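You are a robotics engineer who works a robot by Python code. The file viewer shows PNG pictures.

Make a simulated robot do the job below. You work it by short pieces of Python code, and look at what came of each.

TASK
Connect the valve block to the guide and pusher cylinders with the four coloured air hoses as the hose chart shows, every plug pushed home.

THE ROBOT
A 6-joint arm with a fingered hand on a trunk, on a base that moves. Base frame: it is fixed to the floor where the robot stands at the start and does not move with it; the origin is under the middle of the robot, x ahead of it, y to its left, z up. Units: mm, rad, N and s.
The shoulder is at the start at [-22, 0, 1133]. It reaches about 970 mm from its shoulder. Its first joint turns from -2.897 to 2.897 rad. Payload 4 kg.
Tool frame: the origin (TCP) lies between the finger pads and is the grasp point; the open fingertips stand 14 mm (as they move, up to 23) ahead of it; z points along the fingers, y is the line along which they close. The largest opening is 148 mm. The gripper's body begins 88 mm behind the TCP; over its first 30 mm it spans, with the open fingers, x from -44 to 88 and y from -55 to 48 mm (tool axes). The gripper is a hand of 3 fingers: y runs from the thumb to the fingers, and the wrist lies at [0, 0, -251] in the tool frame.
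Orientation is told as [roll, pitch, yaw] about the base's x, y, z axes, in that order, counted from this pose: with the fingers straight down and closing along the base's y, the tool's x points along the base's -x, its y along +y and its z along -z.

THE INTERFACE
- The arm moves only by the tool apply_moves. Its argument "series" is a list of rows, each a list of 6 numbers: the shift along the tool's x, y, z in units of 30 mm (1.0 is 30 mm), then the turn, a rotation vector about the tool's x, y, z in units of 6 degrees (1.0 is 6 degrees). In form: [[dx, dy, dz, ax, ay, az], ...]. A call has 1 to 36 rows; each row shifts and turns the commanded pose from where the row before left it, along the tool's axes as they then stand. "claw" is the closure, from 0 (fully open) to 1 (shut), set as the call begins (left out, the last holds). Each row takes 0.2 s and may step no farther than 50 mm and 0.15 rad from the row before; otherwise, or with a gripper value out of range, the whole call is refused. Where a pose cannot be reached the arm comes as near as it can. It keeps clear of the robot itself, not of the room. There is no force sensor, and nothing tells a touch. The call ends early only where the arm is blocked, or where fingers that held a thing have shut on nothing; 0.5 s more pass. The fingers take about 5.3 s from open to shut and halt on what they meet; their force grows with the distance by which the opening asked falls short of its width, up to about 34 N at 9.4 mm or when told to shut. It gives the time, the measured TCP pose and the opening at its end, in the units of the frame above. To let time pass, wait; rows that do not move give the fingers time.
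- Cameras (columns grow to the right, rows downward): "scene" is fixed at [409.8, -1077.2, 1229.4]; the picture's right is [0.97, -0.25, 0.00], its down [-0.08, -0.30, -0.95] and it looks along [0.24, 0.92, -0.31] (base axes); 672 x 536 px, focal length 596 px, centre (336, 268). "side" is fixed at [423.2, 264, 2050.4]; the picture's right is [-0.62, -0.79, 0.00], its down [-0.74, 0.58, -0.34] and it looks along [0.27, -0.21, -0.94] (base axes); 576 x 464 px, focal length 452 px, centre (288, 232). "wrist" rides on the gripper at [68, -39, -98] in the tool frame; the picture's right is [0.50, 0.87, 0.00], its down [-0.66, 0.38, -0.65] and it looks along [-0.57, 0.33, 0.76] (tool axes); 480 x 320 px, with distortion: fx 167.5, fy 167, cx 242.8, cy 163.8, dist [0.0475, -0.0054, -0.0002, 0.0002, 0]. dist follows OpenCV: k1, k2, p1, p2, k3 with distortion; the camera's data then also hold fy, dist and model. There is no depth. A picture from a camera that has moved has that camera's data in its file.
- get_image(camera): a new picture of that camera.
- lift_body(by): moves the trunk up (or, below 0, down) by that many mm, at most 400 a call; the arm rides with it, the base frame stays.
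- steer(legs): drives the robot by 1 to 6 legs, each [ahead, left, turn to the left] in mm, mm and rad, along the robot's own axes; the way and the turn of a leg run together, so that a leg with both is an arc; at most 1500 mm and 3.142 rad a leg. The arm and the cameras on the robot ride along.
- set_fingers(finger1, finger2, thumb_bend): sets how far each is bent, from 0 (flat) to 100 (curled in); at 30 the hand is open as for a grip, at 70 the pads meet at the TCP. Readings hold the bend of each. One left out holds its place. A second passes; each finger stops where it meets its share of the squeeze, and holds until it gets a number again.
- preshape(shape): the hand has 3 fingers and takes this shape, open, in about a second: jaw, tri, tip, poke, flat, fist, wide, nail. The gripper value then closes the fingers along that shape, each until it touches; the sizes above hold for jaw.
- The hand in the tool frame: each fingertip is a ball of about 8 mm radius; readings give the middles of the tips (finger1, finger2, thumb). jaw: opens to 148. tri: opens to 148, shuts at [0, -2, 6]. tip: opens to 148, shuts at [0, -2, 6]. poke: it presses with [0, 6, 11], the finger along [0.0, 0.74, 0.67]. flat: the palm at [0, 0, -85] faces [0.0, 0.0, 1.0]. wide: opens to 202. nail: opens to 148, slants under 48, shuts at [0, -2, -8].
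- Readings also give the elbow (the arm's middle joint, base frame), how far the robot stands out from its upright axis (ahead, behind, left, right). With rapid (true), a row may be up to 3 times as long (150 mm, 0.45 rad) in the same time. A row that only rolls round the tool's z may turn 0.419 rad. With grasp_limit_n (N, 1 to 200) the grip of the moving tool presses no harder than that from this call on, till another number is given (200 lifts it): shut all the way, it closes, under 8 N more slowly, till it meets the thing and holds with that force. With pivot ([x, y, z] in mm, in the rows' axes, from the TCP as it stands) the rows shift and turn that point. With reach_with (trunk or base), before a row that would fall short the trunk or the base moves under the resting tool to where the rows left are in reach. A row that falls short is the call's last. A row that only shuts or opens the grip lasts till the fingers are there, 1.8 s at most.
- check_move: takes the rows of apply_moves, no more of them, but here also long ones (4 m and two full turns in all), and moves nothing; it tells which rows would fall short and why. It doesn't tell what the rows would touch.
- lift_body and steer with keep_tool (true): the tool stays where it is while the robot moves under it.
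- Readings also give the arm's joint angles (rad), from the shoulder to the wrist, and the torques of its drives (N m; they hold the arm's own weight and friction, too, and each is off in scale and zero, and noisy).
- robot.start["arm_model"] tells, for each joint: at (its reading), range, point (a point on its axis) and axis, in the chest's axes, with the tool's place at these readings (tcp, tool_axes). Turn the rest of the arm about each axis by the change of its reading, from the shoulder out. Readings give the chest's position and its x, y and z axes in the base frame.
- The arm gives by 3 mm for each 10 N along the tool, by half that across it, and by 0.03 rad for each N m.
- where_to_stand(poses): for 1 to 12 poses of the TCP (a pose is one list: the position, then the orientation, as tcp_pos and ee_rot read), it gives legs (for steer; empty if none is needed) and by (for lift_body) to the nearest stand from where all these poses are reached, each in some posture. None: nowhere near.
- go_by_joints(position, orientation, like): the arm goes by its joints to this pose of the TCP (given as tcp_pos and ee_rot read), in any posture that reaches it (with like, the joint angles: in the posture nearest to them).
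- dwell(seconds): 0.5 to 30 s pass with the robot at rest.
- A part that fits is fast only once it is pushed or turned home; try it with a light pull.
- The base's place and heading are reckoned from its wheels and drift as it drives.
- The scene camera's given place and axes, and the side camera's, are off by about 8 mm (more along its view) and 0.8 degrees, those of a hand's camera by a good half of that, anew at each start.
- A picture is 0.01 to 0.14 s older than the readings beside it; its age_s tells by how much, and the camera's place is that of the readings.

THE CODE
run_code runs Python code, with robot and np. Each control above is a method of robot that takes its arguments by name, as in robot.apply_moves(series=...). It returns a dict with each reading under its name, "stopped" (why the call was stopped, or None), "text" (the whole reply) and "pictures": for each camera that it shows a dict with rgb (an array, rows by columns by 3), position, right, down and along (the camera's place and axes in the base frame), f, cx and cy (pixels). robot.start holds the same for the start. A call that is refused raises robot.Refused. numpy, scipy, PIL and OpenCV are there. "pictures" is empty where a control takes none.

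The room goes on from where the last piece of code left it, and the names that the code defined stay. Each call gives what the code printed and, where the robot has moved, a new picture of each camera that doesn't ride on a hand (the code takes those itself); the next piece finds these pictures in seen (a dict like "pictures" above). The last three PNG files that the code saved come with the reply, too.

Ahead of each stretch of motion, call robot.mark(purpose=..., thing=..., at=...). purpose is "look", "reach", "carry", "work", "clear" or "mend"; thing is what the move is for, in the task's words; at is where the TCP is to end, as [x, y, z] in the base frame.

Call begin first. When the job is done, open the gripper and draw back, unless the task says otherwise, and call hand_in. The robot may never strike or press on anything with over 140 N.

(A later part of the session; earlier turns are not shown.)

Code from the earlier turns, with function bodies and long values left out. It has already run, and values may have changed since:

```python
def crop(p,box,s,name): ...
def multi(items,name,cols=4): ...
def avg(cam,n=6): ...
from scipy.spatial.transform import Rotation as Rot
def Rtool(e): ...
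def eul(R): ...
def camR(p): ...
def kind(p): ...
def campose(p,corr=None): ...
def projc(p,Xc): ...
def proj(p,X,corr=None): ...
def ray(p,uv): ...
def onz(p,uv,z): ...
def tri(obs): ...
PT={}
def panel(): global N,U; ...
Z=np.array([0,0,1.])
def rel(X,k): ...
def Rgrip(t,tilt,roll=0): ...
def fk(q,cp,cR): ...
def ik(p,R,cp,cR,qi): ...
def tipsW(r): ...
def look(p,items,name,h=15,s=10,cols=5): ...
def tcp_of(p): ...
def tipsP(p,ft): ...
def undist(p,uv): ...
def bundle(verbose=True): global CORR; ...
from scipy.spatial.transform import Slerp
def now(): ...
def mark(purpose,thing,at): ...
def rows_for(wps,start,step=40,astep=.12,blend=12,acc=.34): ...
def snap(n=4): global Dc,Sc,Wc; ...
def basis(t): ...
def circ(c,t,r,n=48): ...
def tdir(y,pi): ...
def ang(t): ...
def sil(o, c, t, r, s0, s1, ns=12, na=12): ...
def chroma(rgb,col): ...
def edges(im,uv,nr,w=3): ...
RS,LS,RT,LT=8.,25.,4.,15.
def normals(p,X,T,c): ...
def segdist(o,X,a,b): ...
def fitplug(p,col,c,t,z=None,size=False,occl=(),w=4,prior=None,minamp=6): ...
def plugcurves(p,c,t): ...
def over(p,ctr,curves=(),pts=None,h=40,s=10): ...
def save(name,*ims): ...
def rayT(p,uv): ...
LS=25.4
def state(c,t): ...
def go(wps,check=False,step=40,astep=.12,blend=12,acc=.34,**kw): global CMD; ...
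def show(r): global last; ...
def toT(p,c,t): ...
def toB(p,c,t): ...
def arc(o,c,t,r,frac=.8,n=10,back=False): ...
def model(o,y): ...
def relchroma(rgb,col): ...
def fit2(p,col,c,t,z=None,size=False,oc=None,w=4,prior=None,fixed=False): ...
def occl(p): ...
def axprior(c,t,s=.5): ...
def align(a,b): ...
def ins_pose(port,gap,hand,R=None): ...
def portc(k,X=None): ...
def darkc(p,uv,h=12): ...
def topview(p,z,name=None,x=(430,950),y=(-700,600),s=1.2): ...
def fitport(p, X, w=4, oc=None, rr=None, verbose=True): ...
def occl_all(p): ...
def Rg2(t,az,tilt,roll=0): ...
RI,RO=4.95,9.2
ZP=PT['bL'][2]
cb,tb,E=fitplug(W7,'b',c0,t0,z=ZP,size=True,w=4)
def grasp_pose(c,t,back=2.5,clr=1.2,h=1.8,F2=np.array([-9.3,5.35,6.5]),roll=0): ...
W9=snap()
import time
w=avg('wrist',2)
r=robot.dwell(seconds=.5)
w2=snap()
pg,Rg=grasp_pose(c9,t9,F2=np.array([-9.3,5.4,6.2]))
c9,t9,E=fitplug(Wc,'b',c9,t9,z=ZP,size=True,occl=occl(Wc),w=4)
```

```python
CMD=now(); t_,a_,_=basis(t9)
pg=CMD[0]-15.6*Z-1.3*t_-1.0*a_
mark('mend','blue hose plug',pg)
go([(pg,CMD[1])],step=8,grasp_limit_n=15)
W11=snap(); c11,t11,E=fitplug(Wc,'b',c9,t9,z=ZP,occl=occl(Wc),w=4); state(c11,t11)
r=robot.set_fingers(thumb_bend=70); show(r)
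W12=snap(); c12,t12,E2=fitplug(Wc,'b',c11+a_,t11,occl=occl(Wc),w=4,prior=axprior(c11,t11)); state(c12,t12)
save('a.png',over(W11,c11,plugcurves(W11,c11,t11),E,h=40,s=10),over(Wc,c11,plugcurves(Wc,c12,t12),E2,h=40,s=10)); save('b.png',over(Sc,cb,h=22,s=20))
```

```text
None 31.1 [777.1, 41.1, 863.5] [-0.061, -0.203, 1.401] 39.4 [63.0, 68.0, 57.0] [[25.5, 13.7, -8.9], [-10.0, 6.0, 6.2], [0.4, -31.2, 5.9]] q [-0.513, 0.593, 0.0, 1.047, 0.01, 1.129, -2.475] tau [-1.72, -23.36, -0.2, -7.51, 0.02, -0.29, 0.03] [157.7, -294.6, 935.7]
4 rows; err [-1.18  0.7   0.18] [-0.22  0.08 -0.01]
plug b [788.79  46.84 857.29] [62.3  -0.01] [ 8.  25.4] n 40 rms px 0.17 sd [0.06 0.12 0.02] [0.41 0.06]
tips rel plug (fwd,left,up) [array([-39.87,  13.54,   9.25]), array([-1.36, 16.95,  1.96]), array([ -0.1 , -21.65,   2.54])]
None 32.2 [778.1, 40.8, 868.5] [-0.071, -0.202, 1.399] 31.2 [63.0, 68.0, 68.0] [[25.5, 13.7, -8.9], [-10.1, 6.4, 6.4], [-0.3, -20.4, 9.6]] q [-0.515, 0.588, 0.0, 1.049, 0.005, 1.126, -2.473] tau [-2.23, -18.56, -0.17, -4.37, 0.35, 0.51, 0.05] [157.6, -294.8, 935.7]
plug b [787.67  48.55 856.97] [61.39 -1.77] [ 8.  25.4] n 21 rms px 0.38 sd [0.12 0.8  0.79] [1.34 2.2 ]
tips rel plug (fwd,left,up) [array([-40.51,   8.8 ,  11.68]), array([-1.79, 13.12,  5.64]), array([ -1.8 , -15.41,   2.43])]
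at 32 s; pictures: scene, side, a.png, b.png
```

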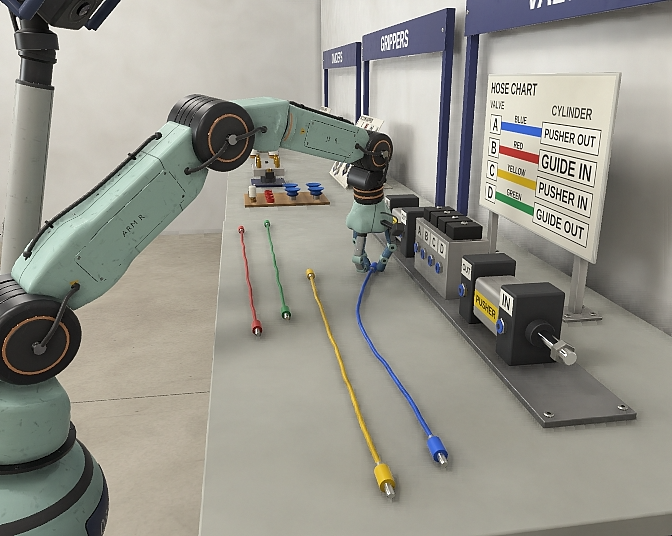

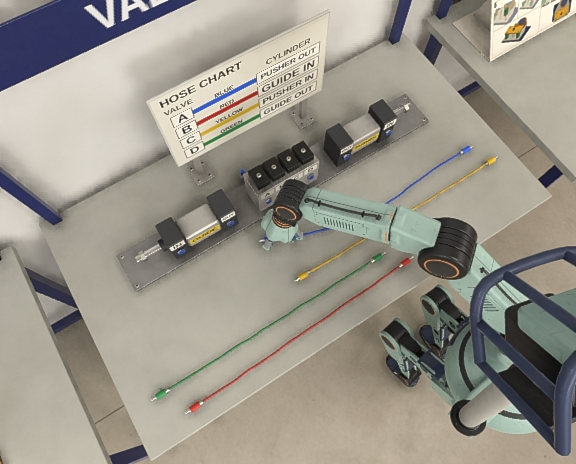

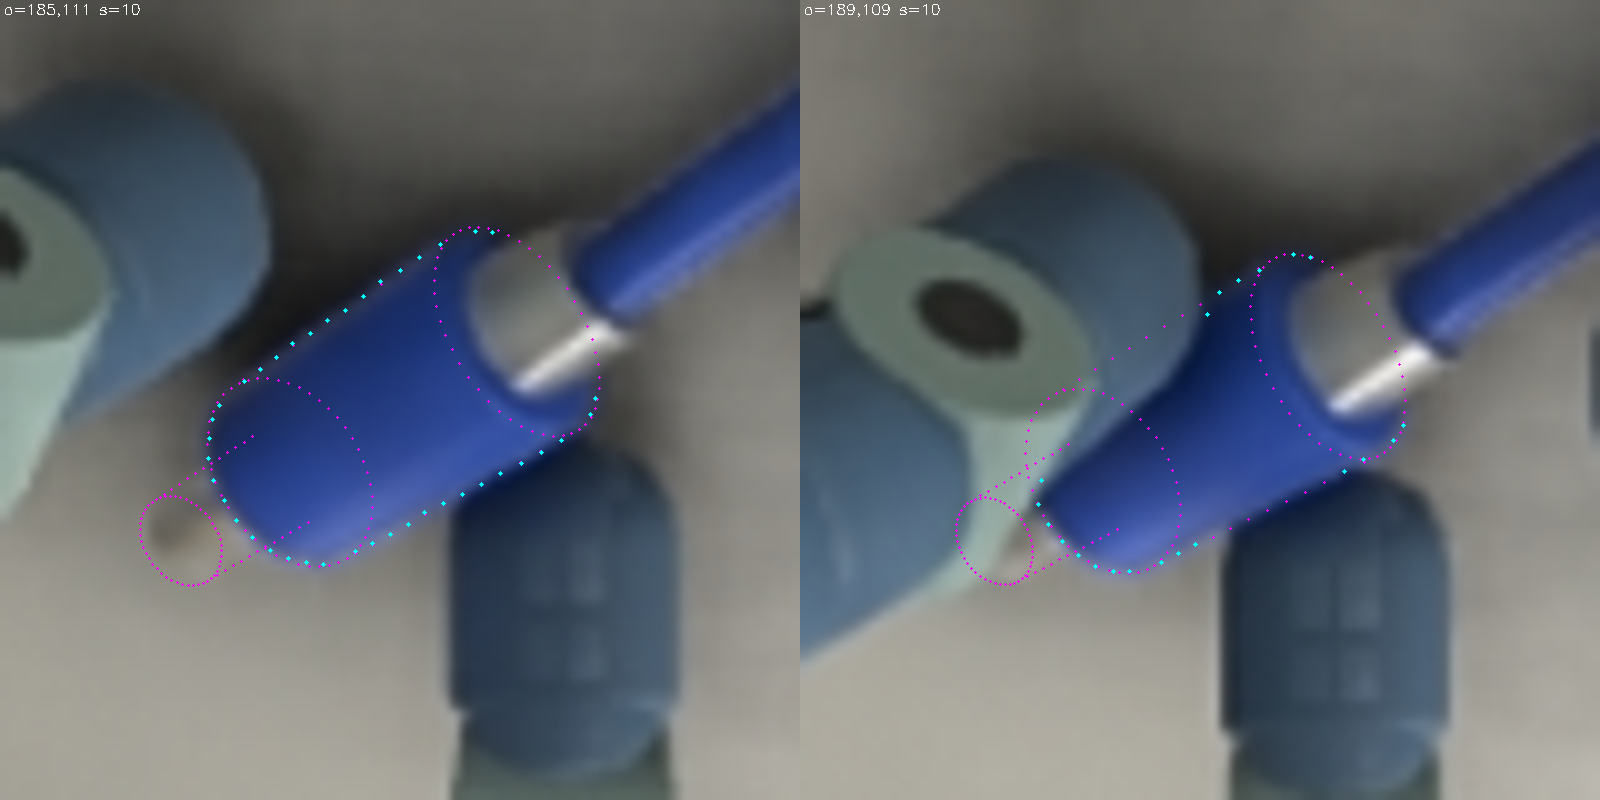

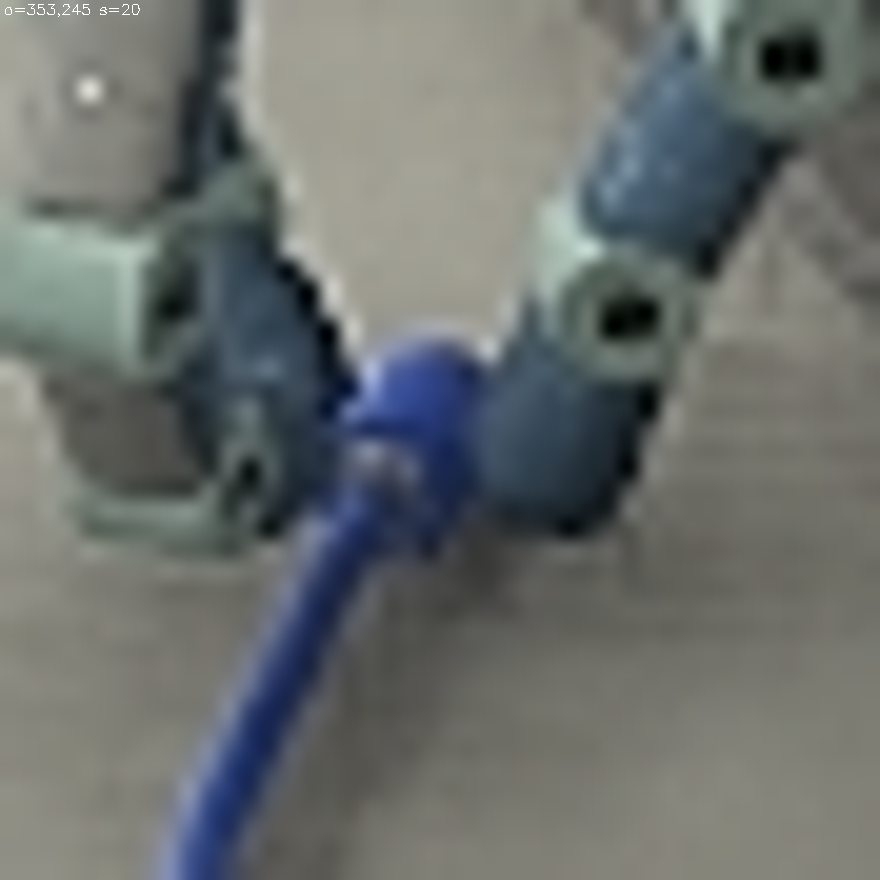

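```python
r=robot.set_fingers(thumb_bend=59.5); show(r)
W13=snap(); c13,t13,E=fitplug(Wc,'b',c12,t11,z=ZP,occl=occl(Wc),w=4); state(c13,t13)
save('a.png',over(W13,c13,plugcurves(W13,c13,t13),E,h=40,s=10),over(Sc,cb,h=20,s=20))
```

```text
None 33.7 [778.4, 41.7, 865.4] [-0.066, -0.202, 1.399] 46.0 [63.0, 68.0, 58.0] [[25.5, 13.7, -8.9], [-11.1, 6.5, 6.1], [-0.2, -38.3, 9.6]] q [-0.513, 0.592, 0.0, 1.047, 0.009, 1.129, -2.475] tau [-2.15, -21.67, -0.18, -6.44, 0.13, -0.03, 0.05] [157.7, -294.7, 935.7]
plug b [790.16  45.61 857.29] [59.43 -0.01] [ 8.  25.4] n 40 rms px 0.29 sd [0.07 0.12 0.02] [0.49 0.06]
tips rel plug (fwd,left,up) [array([-40.45,  13.01,   9.58]), array([-1.33, 19.15,  2.65]), array([  4.76, -26.61,  -0.05])]
at 34 s; pictures: scene, side, a.png
```

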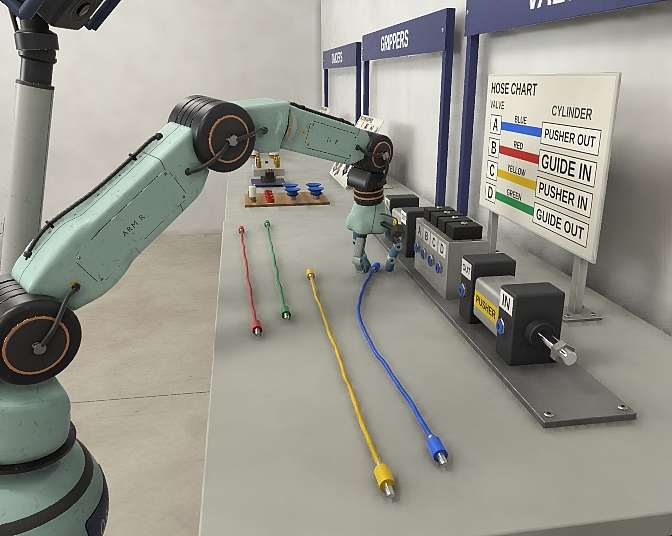

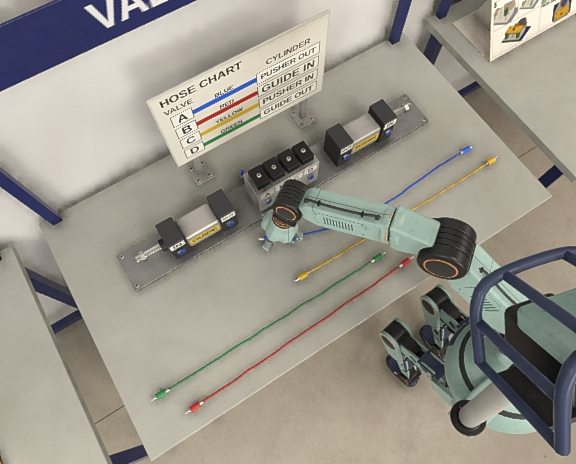

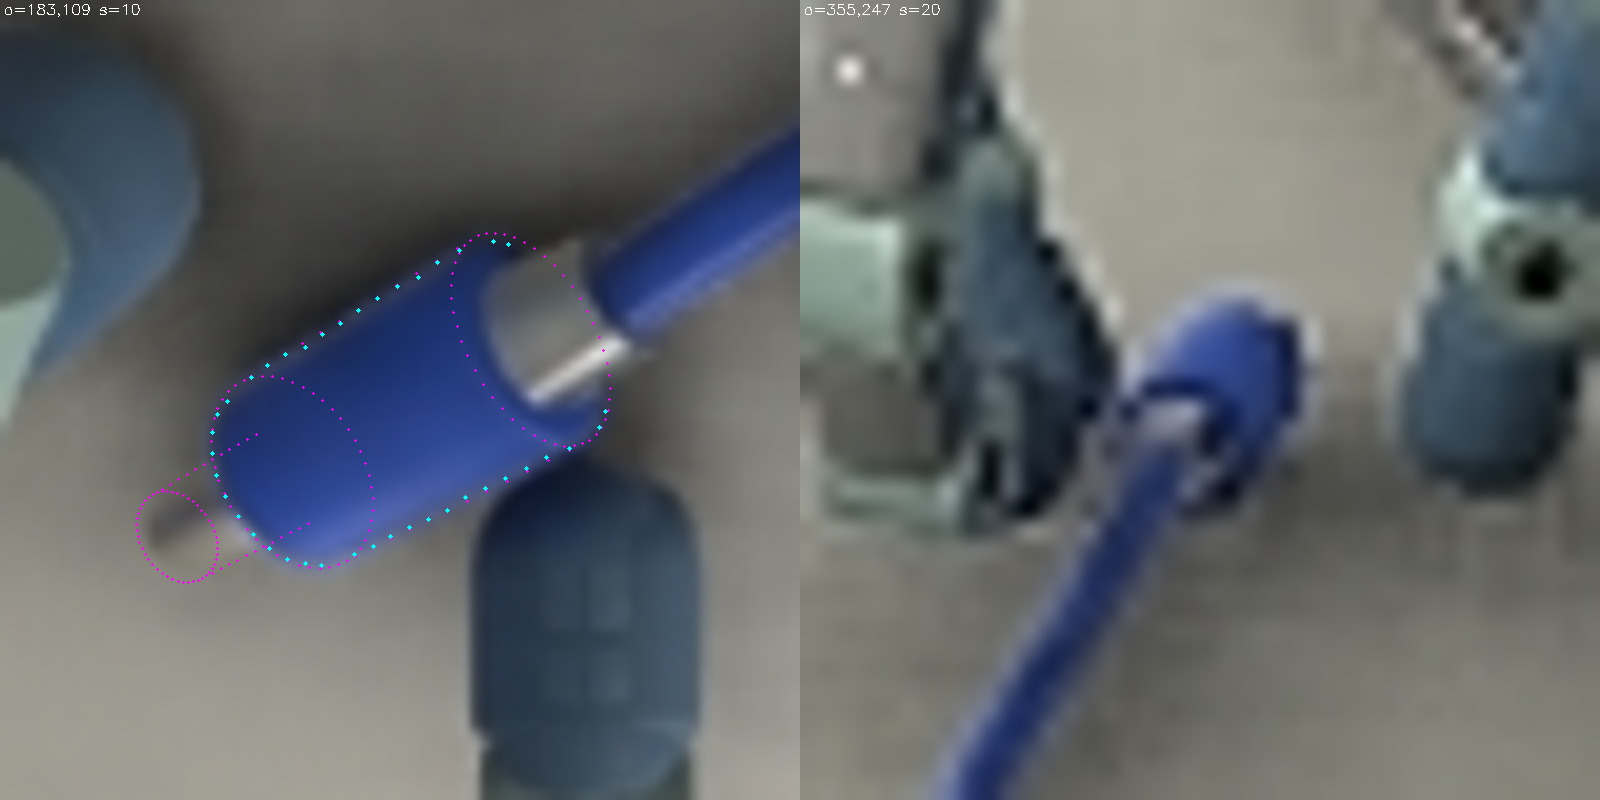

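```python
pg,Rg=grasp_pose(c13,t13,clr=.8,h=2.3,F2=np.array([-9.8,5.7,6.2]))
go([((CMD[0]+pg)/2+4*Z,Rg),(pg,Rg)],step=2,astep=.02,blend=1)
W14=snap(); c14,t14,E=fitplug(Wc,'b',c13,t13,z=ZP,occl=occl(Wc),w=4); state(c14,t14)
save('a.png',over(Wc,c14,plugcurves(Wc,c14,t14),E,h=40,s=10),over(Sc,cb,h=20,s=20))
```

```text
None 35.4 [775.0, 42.0, 865.0] [-0.065, -0.195, 1.363] 36.0 [63.0, 68.0, 59.0] [[25.5, 13.7, -8.9], [-10.7, 6.2, 5.9], [-0.1, -28.0, 5.4]] q [-0.52, 0.586, 0.0, 1.058, -0.009, 1.126, -2.424] tau [-1.32, -23.38, -0.21, -7.66, 0.12, -0.27, -0.02] [157.8, -294.6, 935.7]
7 rows; err [-1.77  1.18 -0.37] [-0.34  0.04  0.33]
plug b [790.77  45.16 857.29] [58.04 -0.  ] [ 8.  25.4] n 28 rms px 0.29 sd [0.1  0.14 0.02] [0.61 0.06]
tips rel plug (fwd,left,up) [array([-41.1 ,  15.21,   9.35]), array([-2.26, 20.41,  2.3 ]), array([ -0.81, -15.36,   2.97])]
at 35 s; pictures: scene, side, a.png
```

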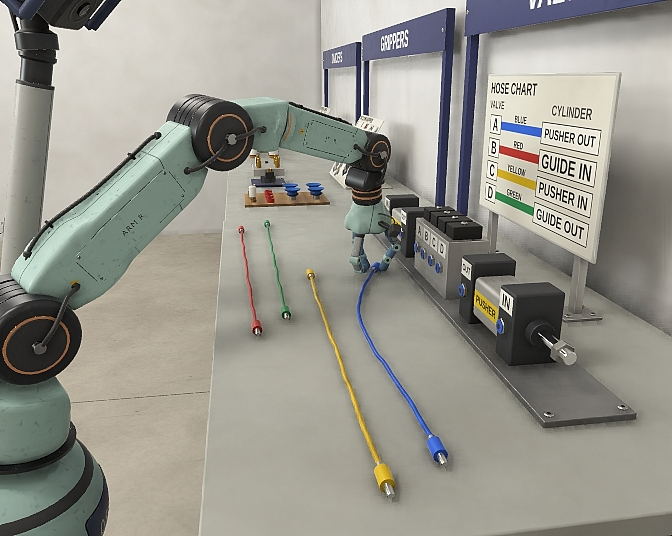

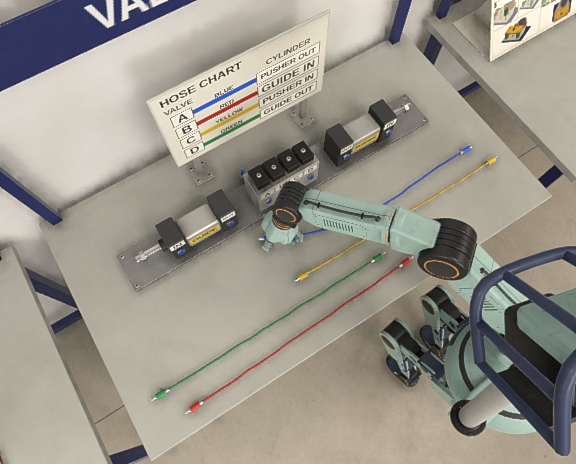

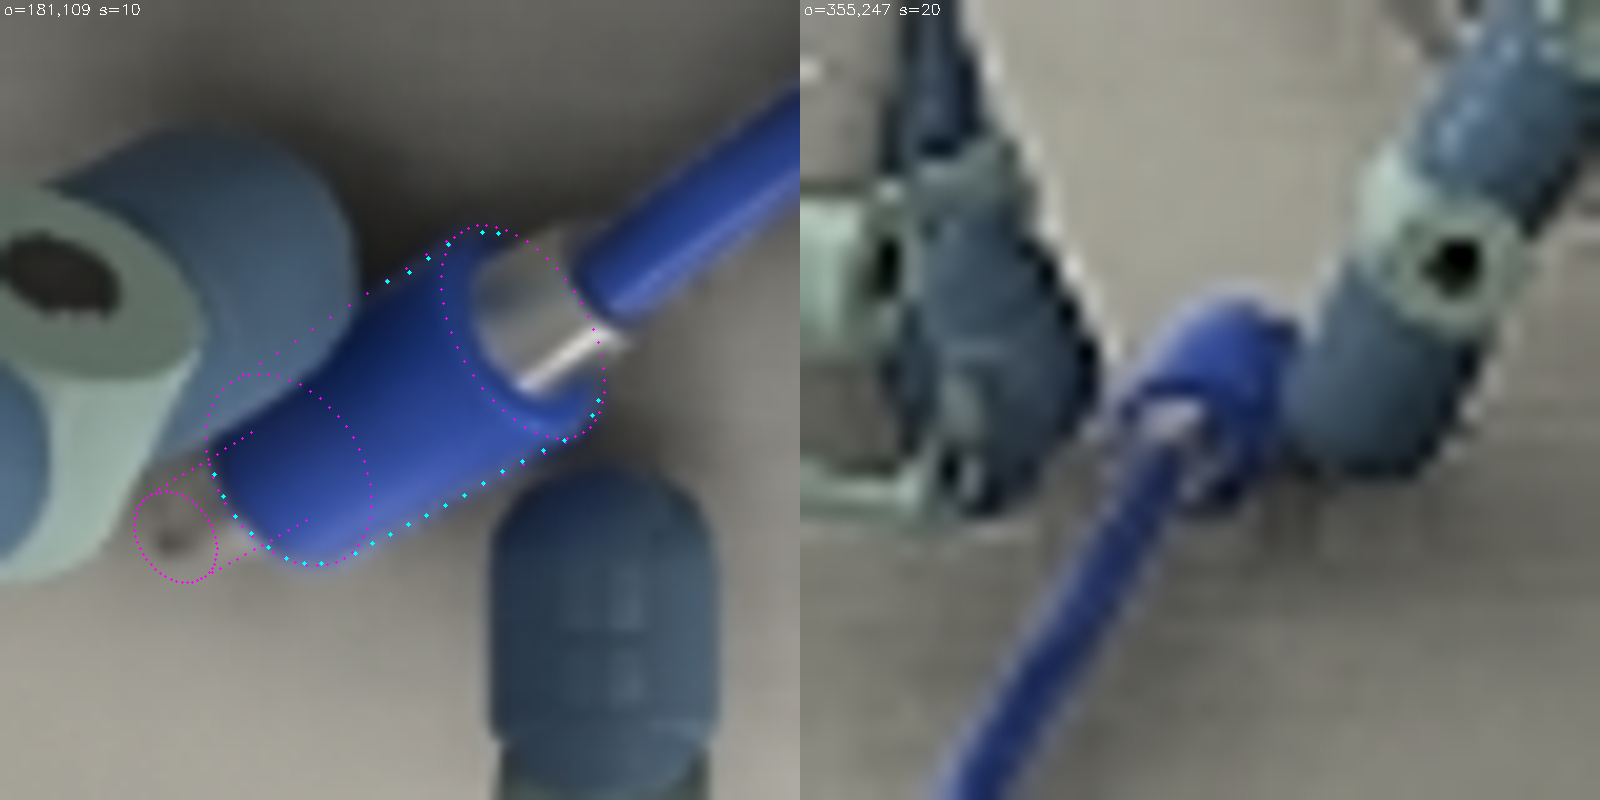

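```python
r=robot.set_fingers(thumb_bend=65); show(r)
t_,a_,_=basis(t14)
W15=snap(); c15,t15,E=fitplug(Wc,'b',c14+4*a_,t14,occl=occl(Wc),w=4,prior=axprior(c14,t14)); state(c15,t15)
save('a.png',over(Wc,c15,plugcurves(Wc,c15,t15),E,h=40,s=10),over(Sc,cb,h=20,s=20))
```

```text
None 36.7 [775.0, 41.9, 865.2] [-0.065, -0.195, 1.363] 26.2 [63.0, 66.0, 66.0] [[25.5, 13.7, -8.9], [-11.9, 7.9, 7.1], [-0.2, -15.3, 6.2]] q [-0.52, 0.586, 0.0, 1.058, -0.007, 1.126, -2.424] tau [-1.61, -22.59, -0.11, -7.73, 0.11, -0.25, 0.02] [157.7, -294.6, 935.7]
plug b [785.19  49.09 856.65] [52.71 -2.12] [ 8.  25.4] n 23 rms px 0.1 sd [0.13 0.62 0.56] [1.52 1.85]
tips rel plug (fwd,left,up) [array([-42.38,   4.43,   8.32]), array([-3.32, 15.31,  1.65]), array([ -4.2 , -10.68,   1.76])]
at 37 s; pictures: scene, side, a.png
```

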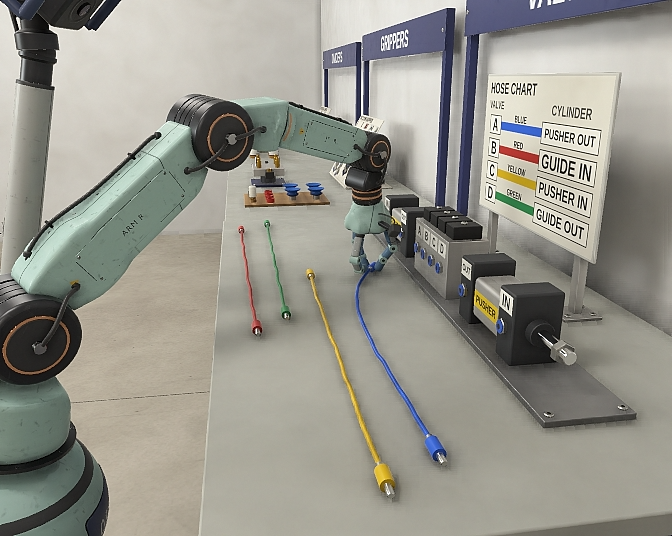

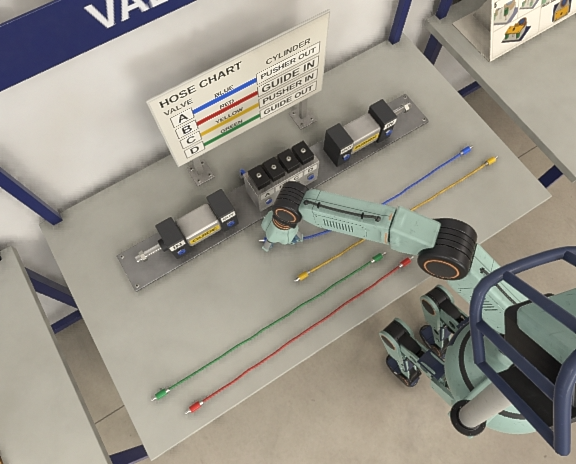

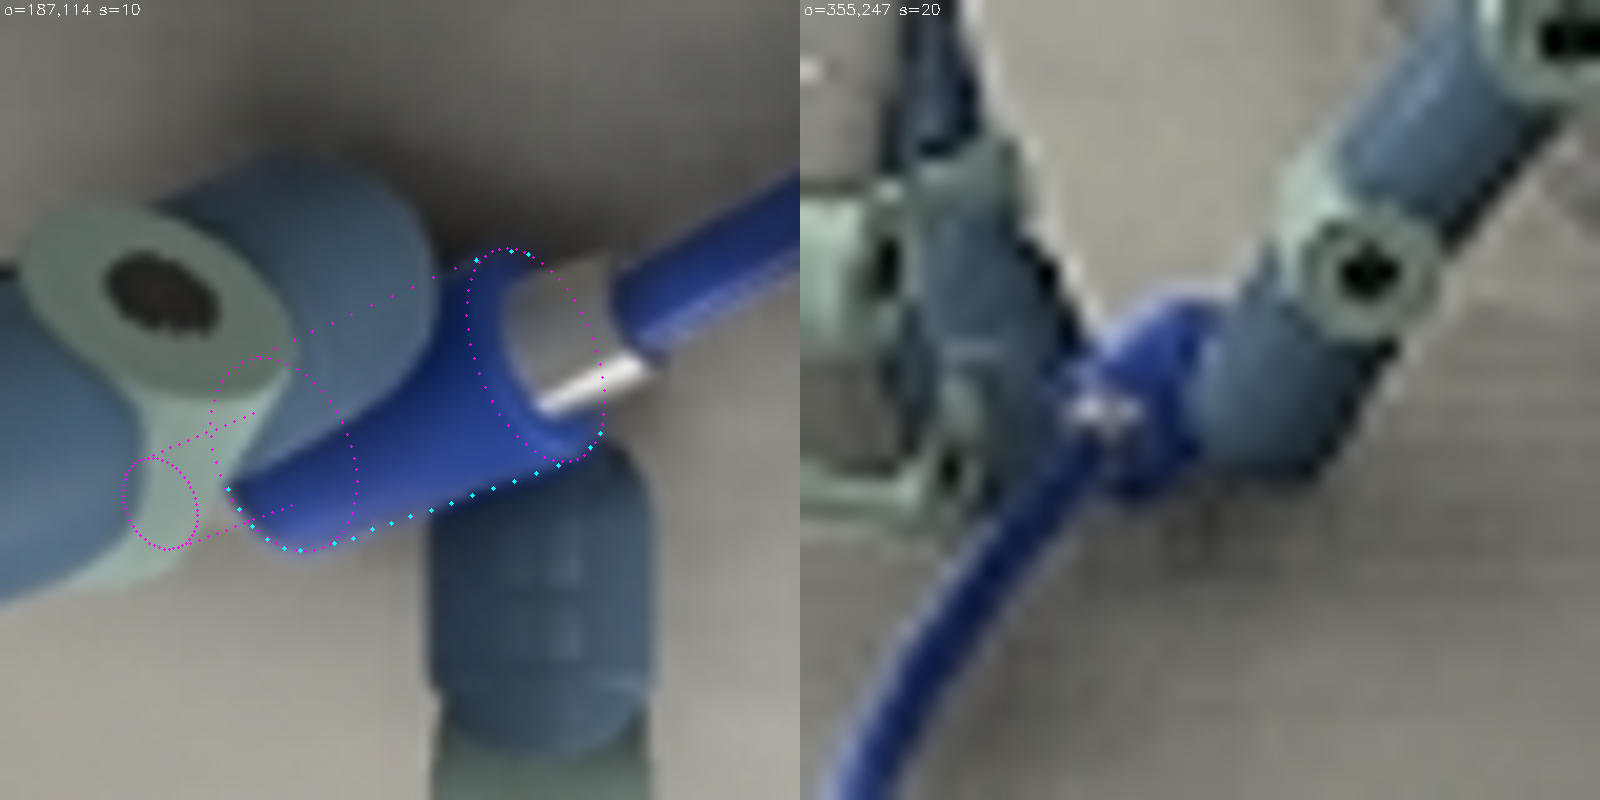

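```python
def ins_pose(port,gap,hand,R=None,roll=0):
    cT,tT=hand
    if R is None: R=Rg2(N,np.degrees(np.arctan2(tT[1],tT[0]))%360,np.arcsin(tT[2]),roll)
    R=align(R@tT,N)@R
    return port-N*(gap+LT+LS/2)-R@cT,R
HAND=toT(W15,c15,t15); print(HAND)
pi_,Ri=ins_pose(PT['A'],20,HAND)
mark('carry','blue hose plug',pi_)
CMD=now()
Rm=Slerp([0,1],Rot.from_matrix([CMD[1],Ri]))(.4).as_matrix(); pm=CMD[0]+.35*(pi_-CMD[0]); pm[2]=CMD[0][2]+42
go([(CMD[0]+15*Z,CMD[1]),(pm,Rm)],step=16,astep=.08,blend=6)
def inhand(col,w=4,s=.5):
    cp,tp=toB(Wc,*HAND); c,t,E=fitplug(Wc,col,cp,tp,occl=occl_all(Wc),w=w,prior=axprior(cp,tp,s)); state(c,t); print('in hand',toT(Wc,c,t)); return c,t,E
W16=snap(); c16,t16,E=inhand('b')
save('a.png',over(W15,c15,h=35,s=10),over(Wc,toB(Wc,*HAND)[0],plugcurves(Wc,c16,t16),E,h=35,s=10)); save('b.png',over(Sc,c16,plugcurves(Sc,c16,t16),h=40,s=12),over(Dc,c16,plugcurves(Dc,c16,t16),h=20,s=16))
```

```text
(array([-7.99, -7.22,  9.14]), array([-0.88, -0.41,  0.24]))
None 38.8 [785.0, 26.5, 906.5] [-0.076, -0.2, 0.962] 28.3 [63.0, 67.0, 64.0] [[25.5, 13.7, -8.9], [-11.2, 5.9, 5.3], [-0.5, -18.1, 4.7]] q [-0.536, 0.539, 0.0, 1.03, -0.106, 1.166, -1.981] tau [-1.15, -22.62, -0.3, -8.43, -0.02, -0.24, -0.02] [157.8, -294.5, 935.7]
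8 rows; err [ 1.11  0.26 -0.2 ] [0.26 0.11 0.14]
plug b [797.29  30.73 898.64] [33.08 -0.24] [ 8.  25.4] n 15 rms px 0.18 sd [0.33 0.97 0.96] [1.78 2.61]
tips rel plug (fwd,left,up) [array([-42.43,   7.45,   9.13]), array([-3.23, 13.74,  3.34]), array([ -4.43, -12.51,   3.66])]
in hand (array([-8.39, -7.77,  9.25]), array([-0.91, -0.36,  0.22]))
at 39 s; pictures: scene, side, a.png, b.png
```

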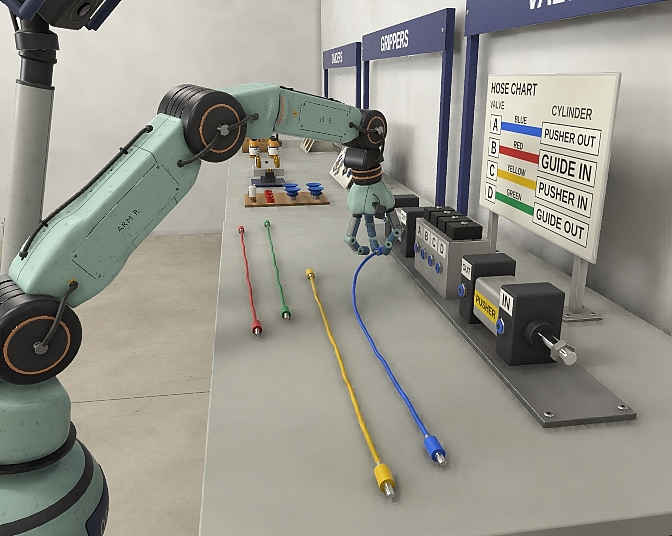

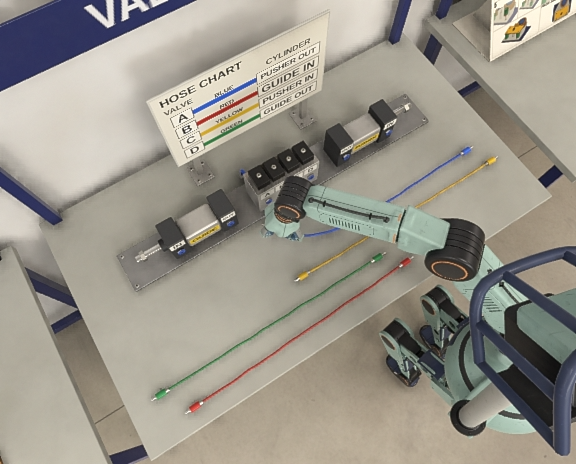

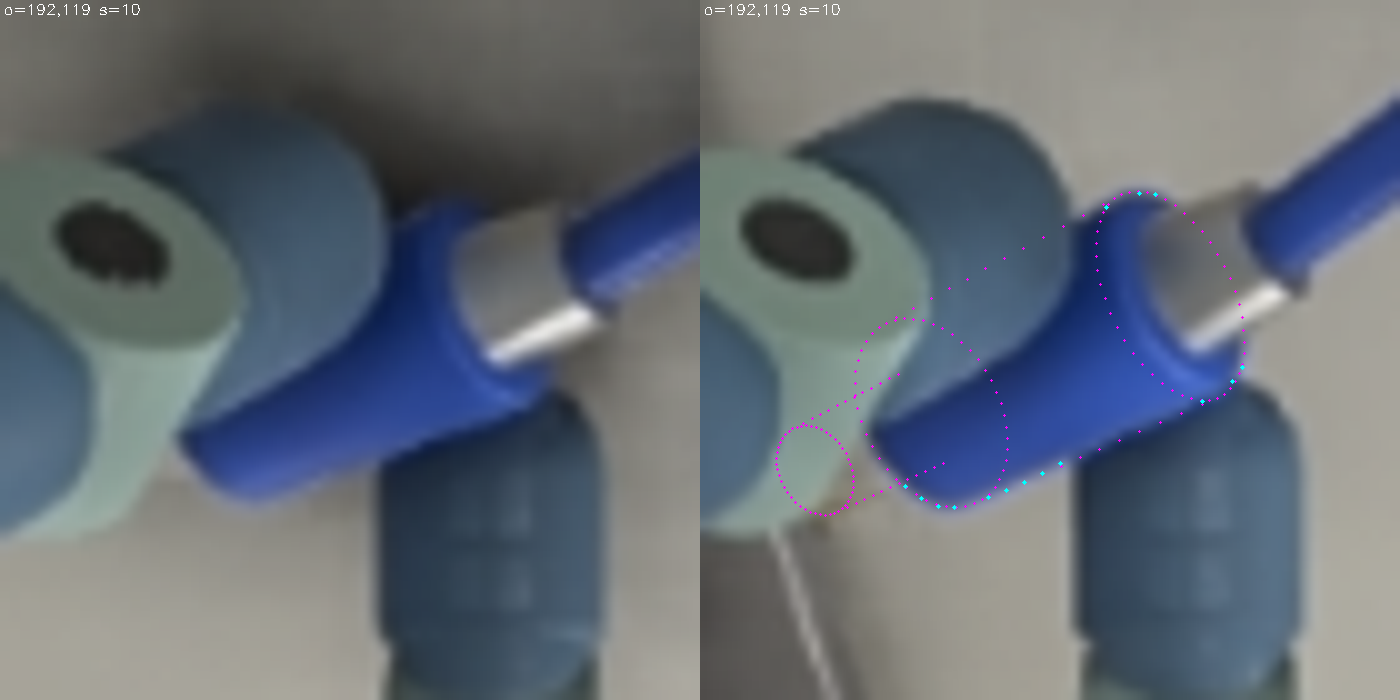

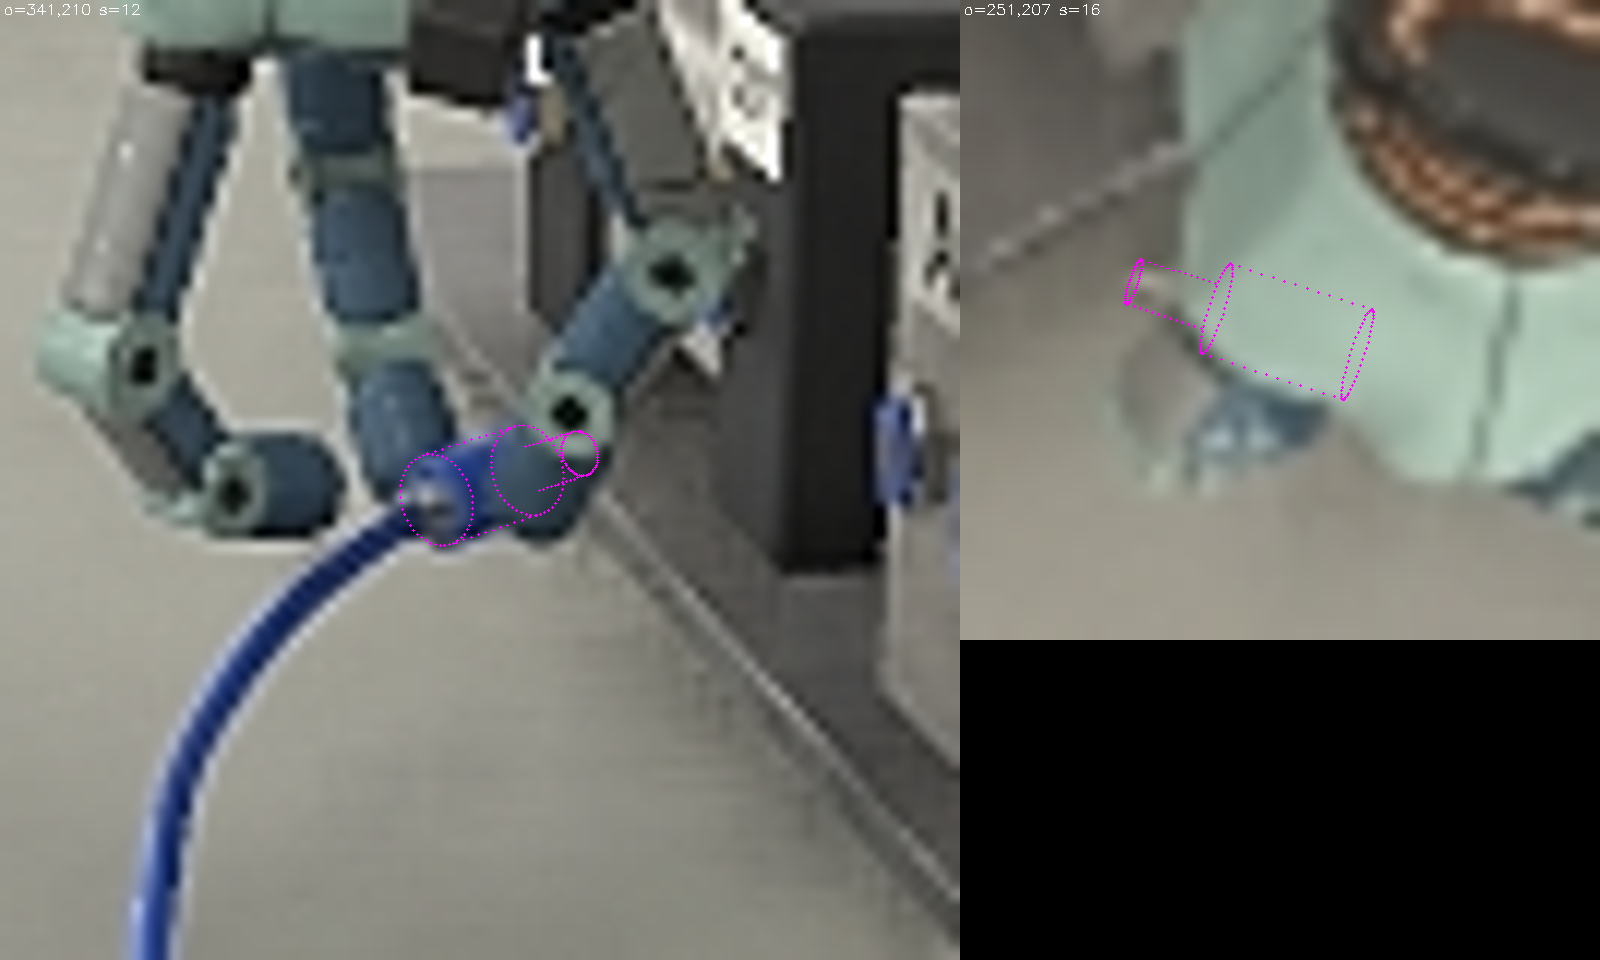

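```python
r=robot.set_fingers(finger2=69.5,thumb_bend=65.5); show(r)
HAND=toT(W16,c16,t16)
W17=snap(); c17,t17,E=inhand('b'); HAND=toT(Wc,c17,t17)
pi_,Ri=ins_pose(PT['A'],16,HAND)
mark('carry','blue hose plug',pi_)
CMD=now(); go([(pi_,Ri)],step=16,astep=.09)
W18=snap(); c18,t18,E=inhand('b')
def portc(k,X=None):
    X=PT[k] if X is None else X; return [circ(X,N,RI),circ(X,N,RO)]
def report(k,c,t,X=None):
    X=PT[k] if X is None else X; d=c+t*(LS/2+LT)-X
    print('tip rel port (in,left,up)',np.array([d@N,d@U,d[2]]),'yaw,pitch off',np.degrees(ang(t)-ang(N)))
report('A',c18,t18)
save('a.png',over(W17,c17,h=45,s=9),over(Wc,toB(Wc,*HAND)[0],plugcurves(Wc,c18,t18)+portc('A'),E,h=55,s=9)); save('b.png',over(Sc,c18+12*N,plugcurves(Sc,c18,t18)+portc('A'),h=22,s=18),over(Sc,c18+12*N,h=22,s=18)); crop(Wc,(0,0,480,320),3,'c.png')
```

```text
None 40.1 [785.0, 26.4, 906.5] [-0.078, -0.198, 0.952] 29.0 [63.0, 67.0, 63.0] [[25.5, 13.7, -8.9], [-12.3, 4.9, 8.4], [0.0, -18.9, 4.8]] q [-0.536, 0.538, 0.0, 1.03, -0.11, 1.166, -1.972] tau [-1.41, -22.26, -0.19, -8.01, -0.05, -0.21, 0.01] [157.8, -294.6, 935.7]
plug b [798.41  29.41 899.48] [32.46 -0.29] [ 8.  25.4] n 0 rms px nan sd [ 5.38  8.44 10.  ] [17.19 17.19]
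tips rel plug (fwd,left,up) [array([-42.43,   7.45,   9.13]), array([-1.2 , 13.22,  0.62]), array([ -4.57, -13.44,   3.53])]
in hand (array([-8.39, -7.77,  9.25]), array([-0.91, -0.36,  0.22]))
None 42.9 [801.2, 2.8, 917.3] [-0.084, -0.203, 0.295] 27.5 [63.0, 69.0, 65.0] [[25.5, 13.7, -8.9], [-7.8, 5.1, 6.2], [0.8, -17.3, 5.9]] q [-0.548, 0.574, 0.0, 0.935, -0.257, 1.267, -1.274] tau [-1.52, -22.51, -0.13, -8.17, -0.21, -0.24, 0.01] [157.8, -294.5, 935.7]
10 rows; err [-1.16  0.96 -1.53] [-0.34  0.09  0.15]
plug b [812.99  -2.96 909.3 ] [-5.32 -0.06] [ 8.  25.4] n 0 rms px nan sd [ 1.05  9.96 10.  ] [17.19 17.19]
tips rel plug (fwd,left,up) [array([-42.43,   7.51,   9.08]), array([-5.83, 11.76,  1.75]), array([ -5.63, -12.23,   2.25])]
in hand (array([-8.39, -7.77,  9.25]), array([-0.91, -0.36,  0.22]))
tip rel port (in,left,up) [-17.24   0.91  -1.55] yaw,pitch off [ 0.15 -0.06]
at 43 s; pictures: scene, side, a.png, b.png, c.png
```

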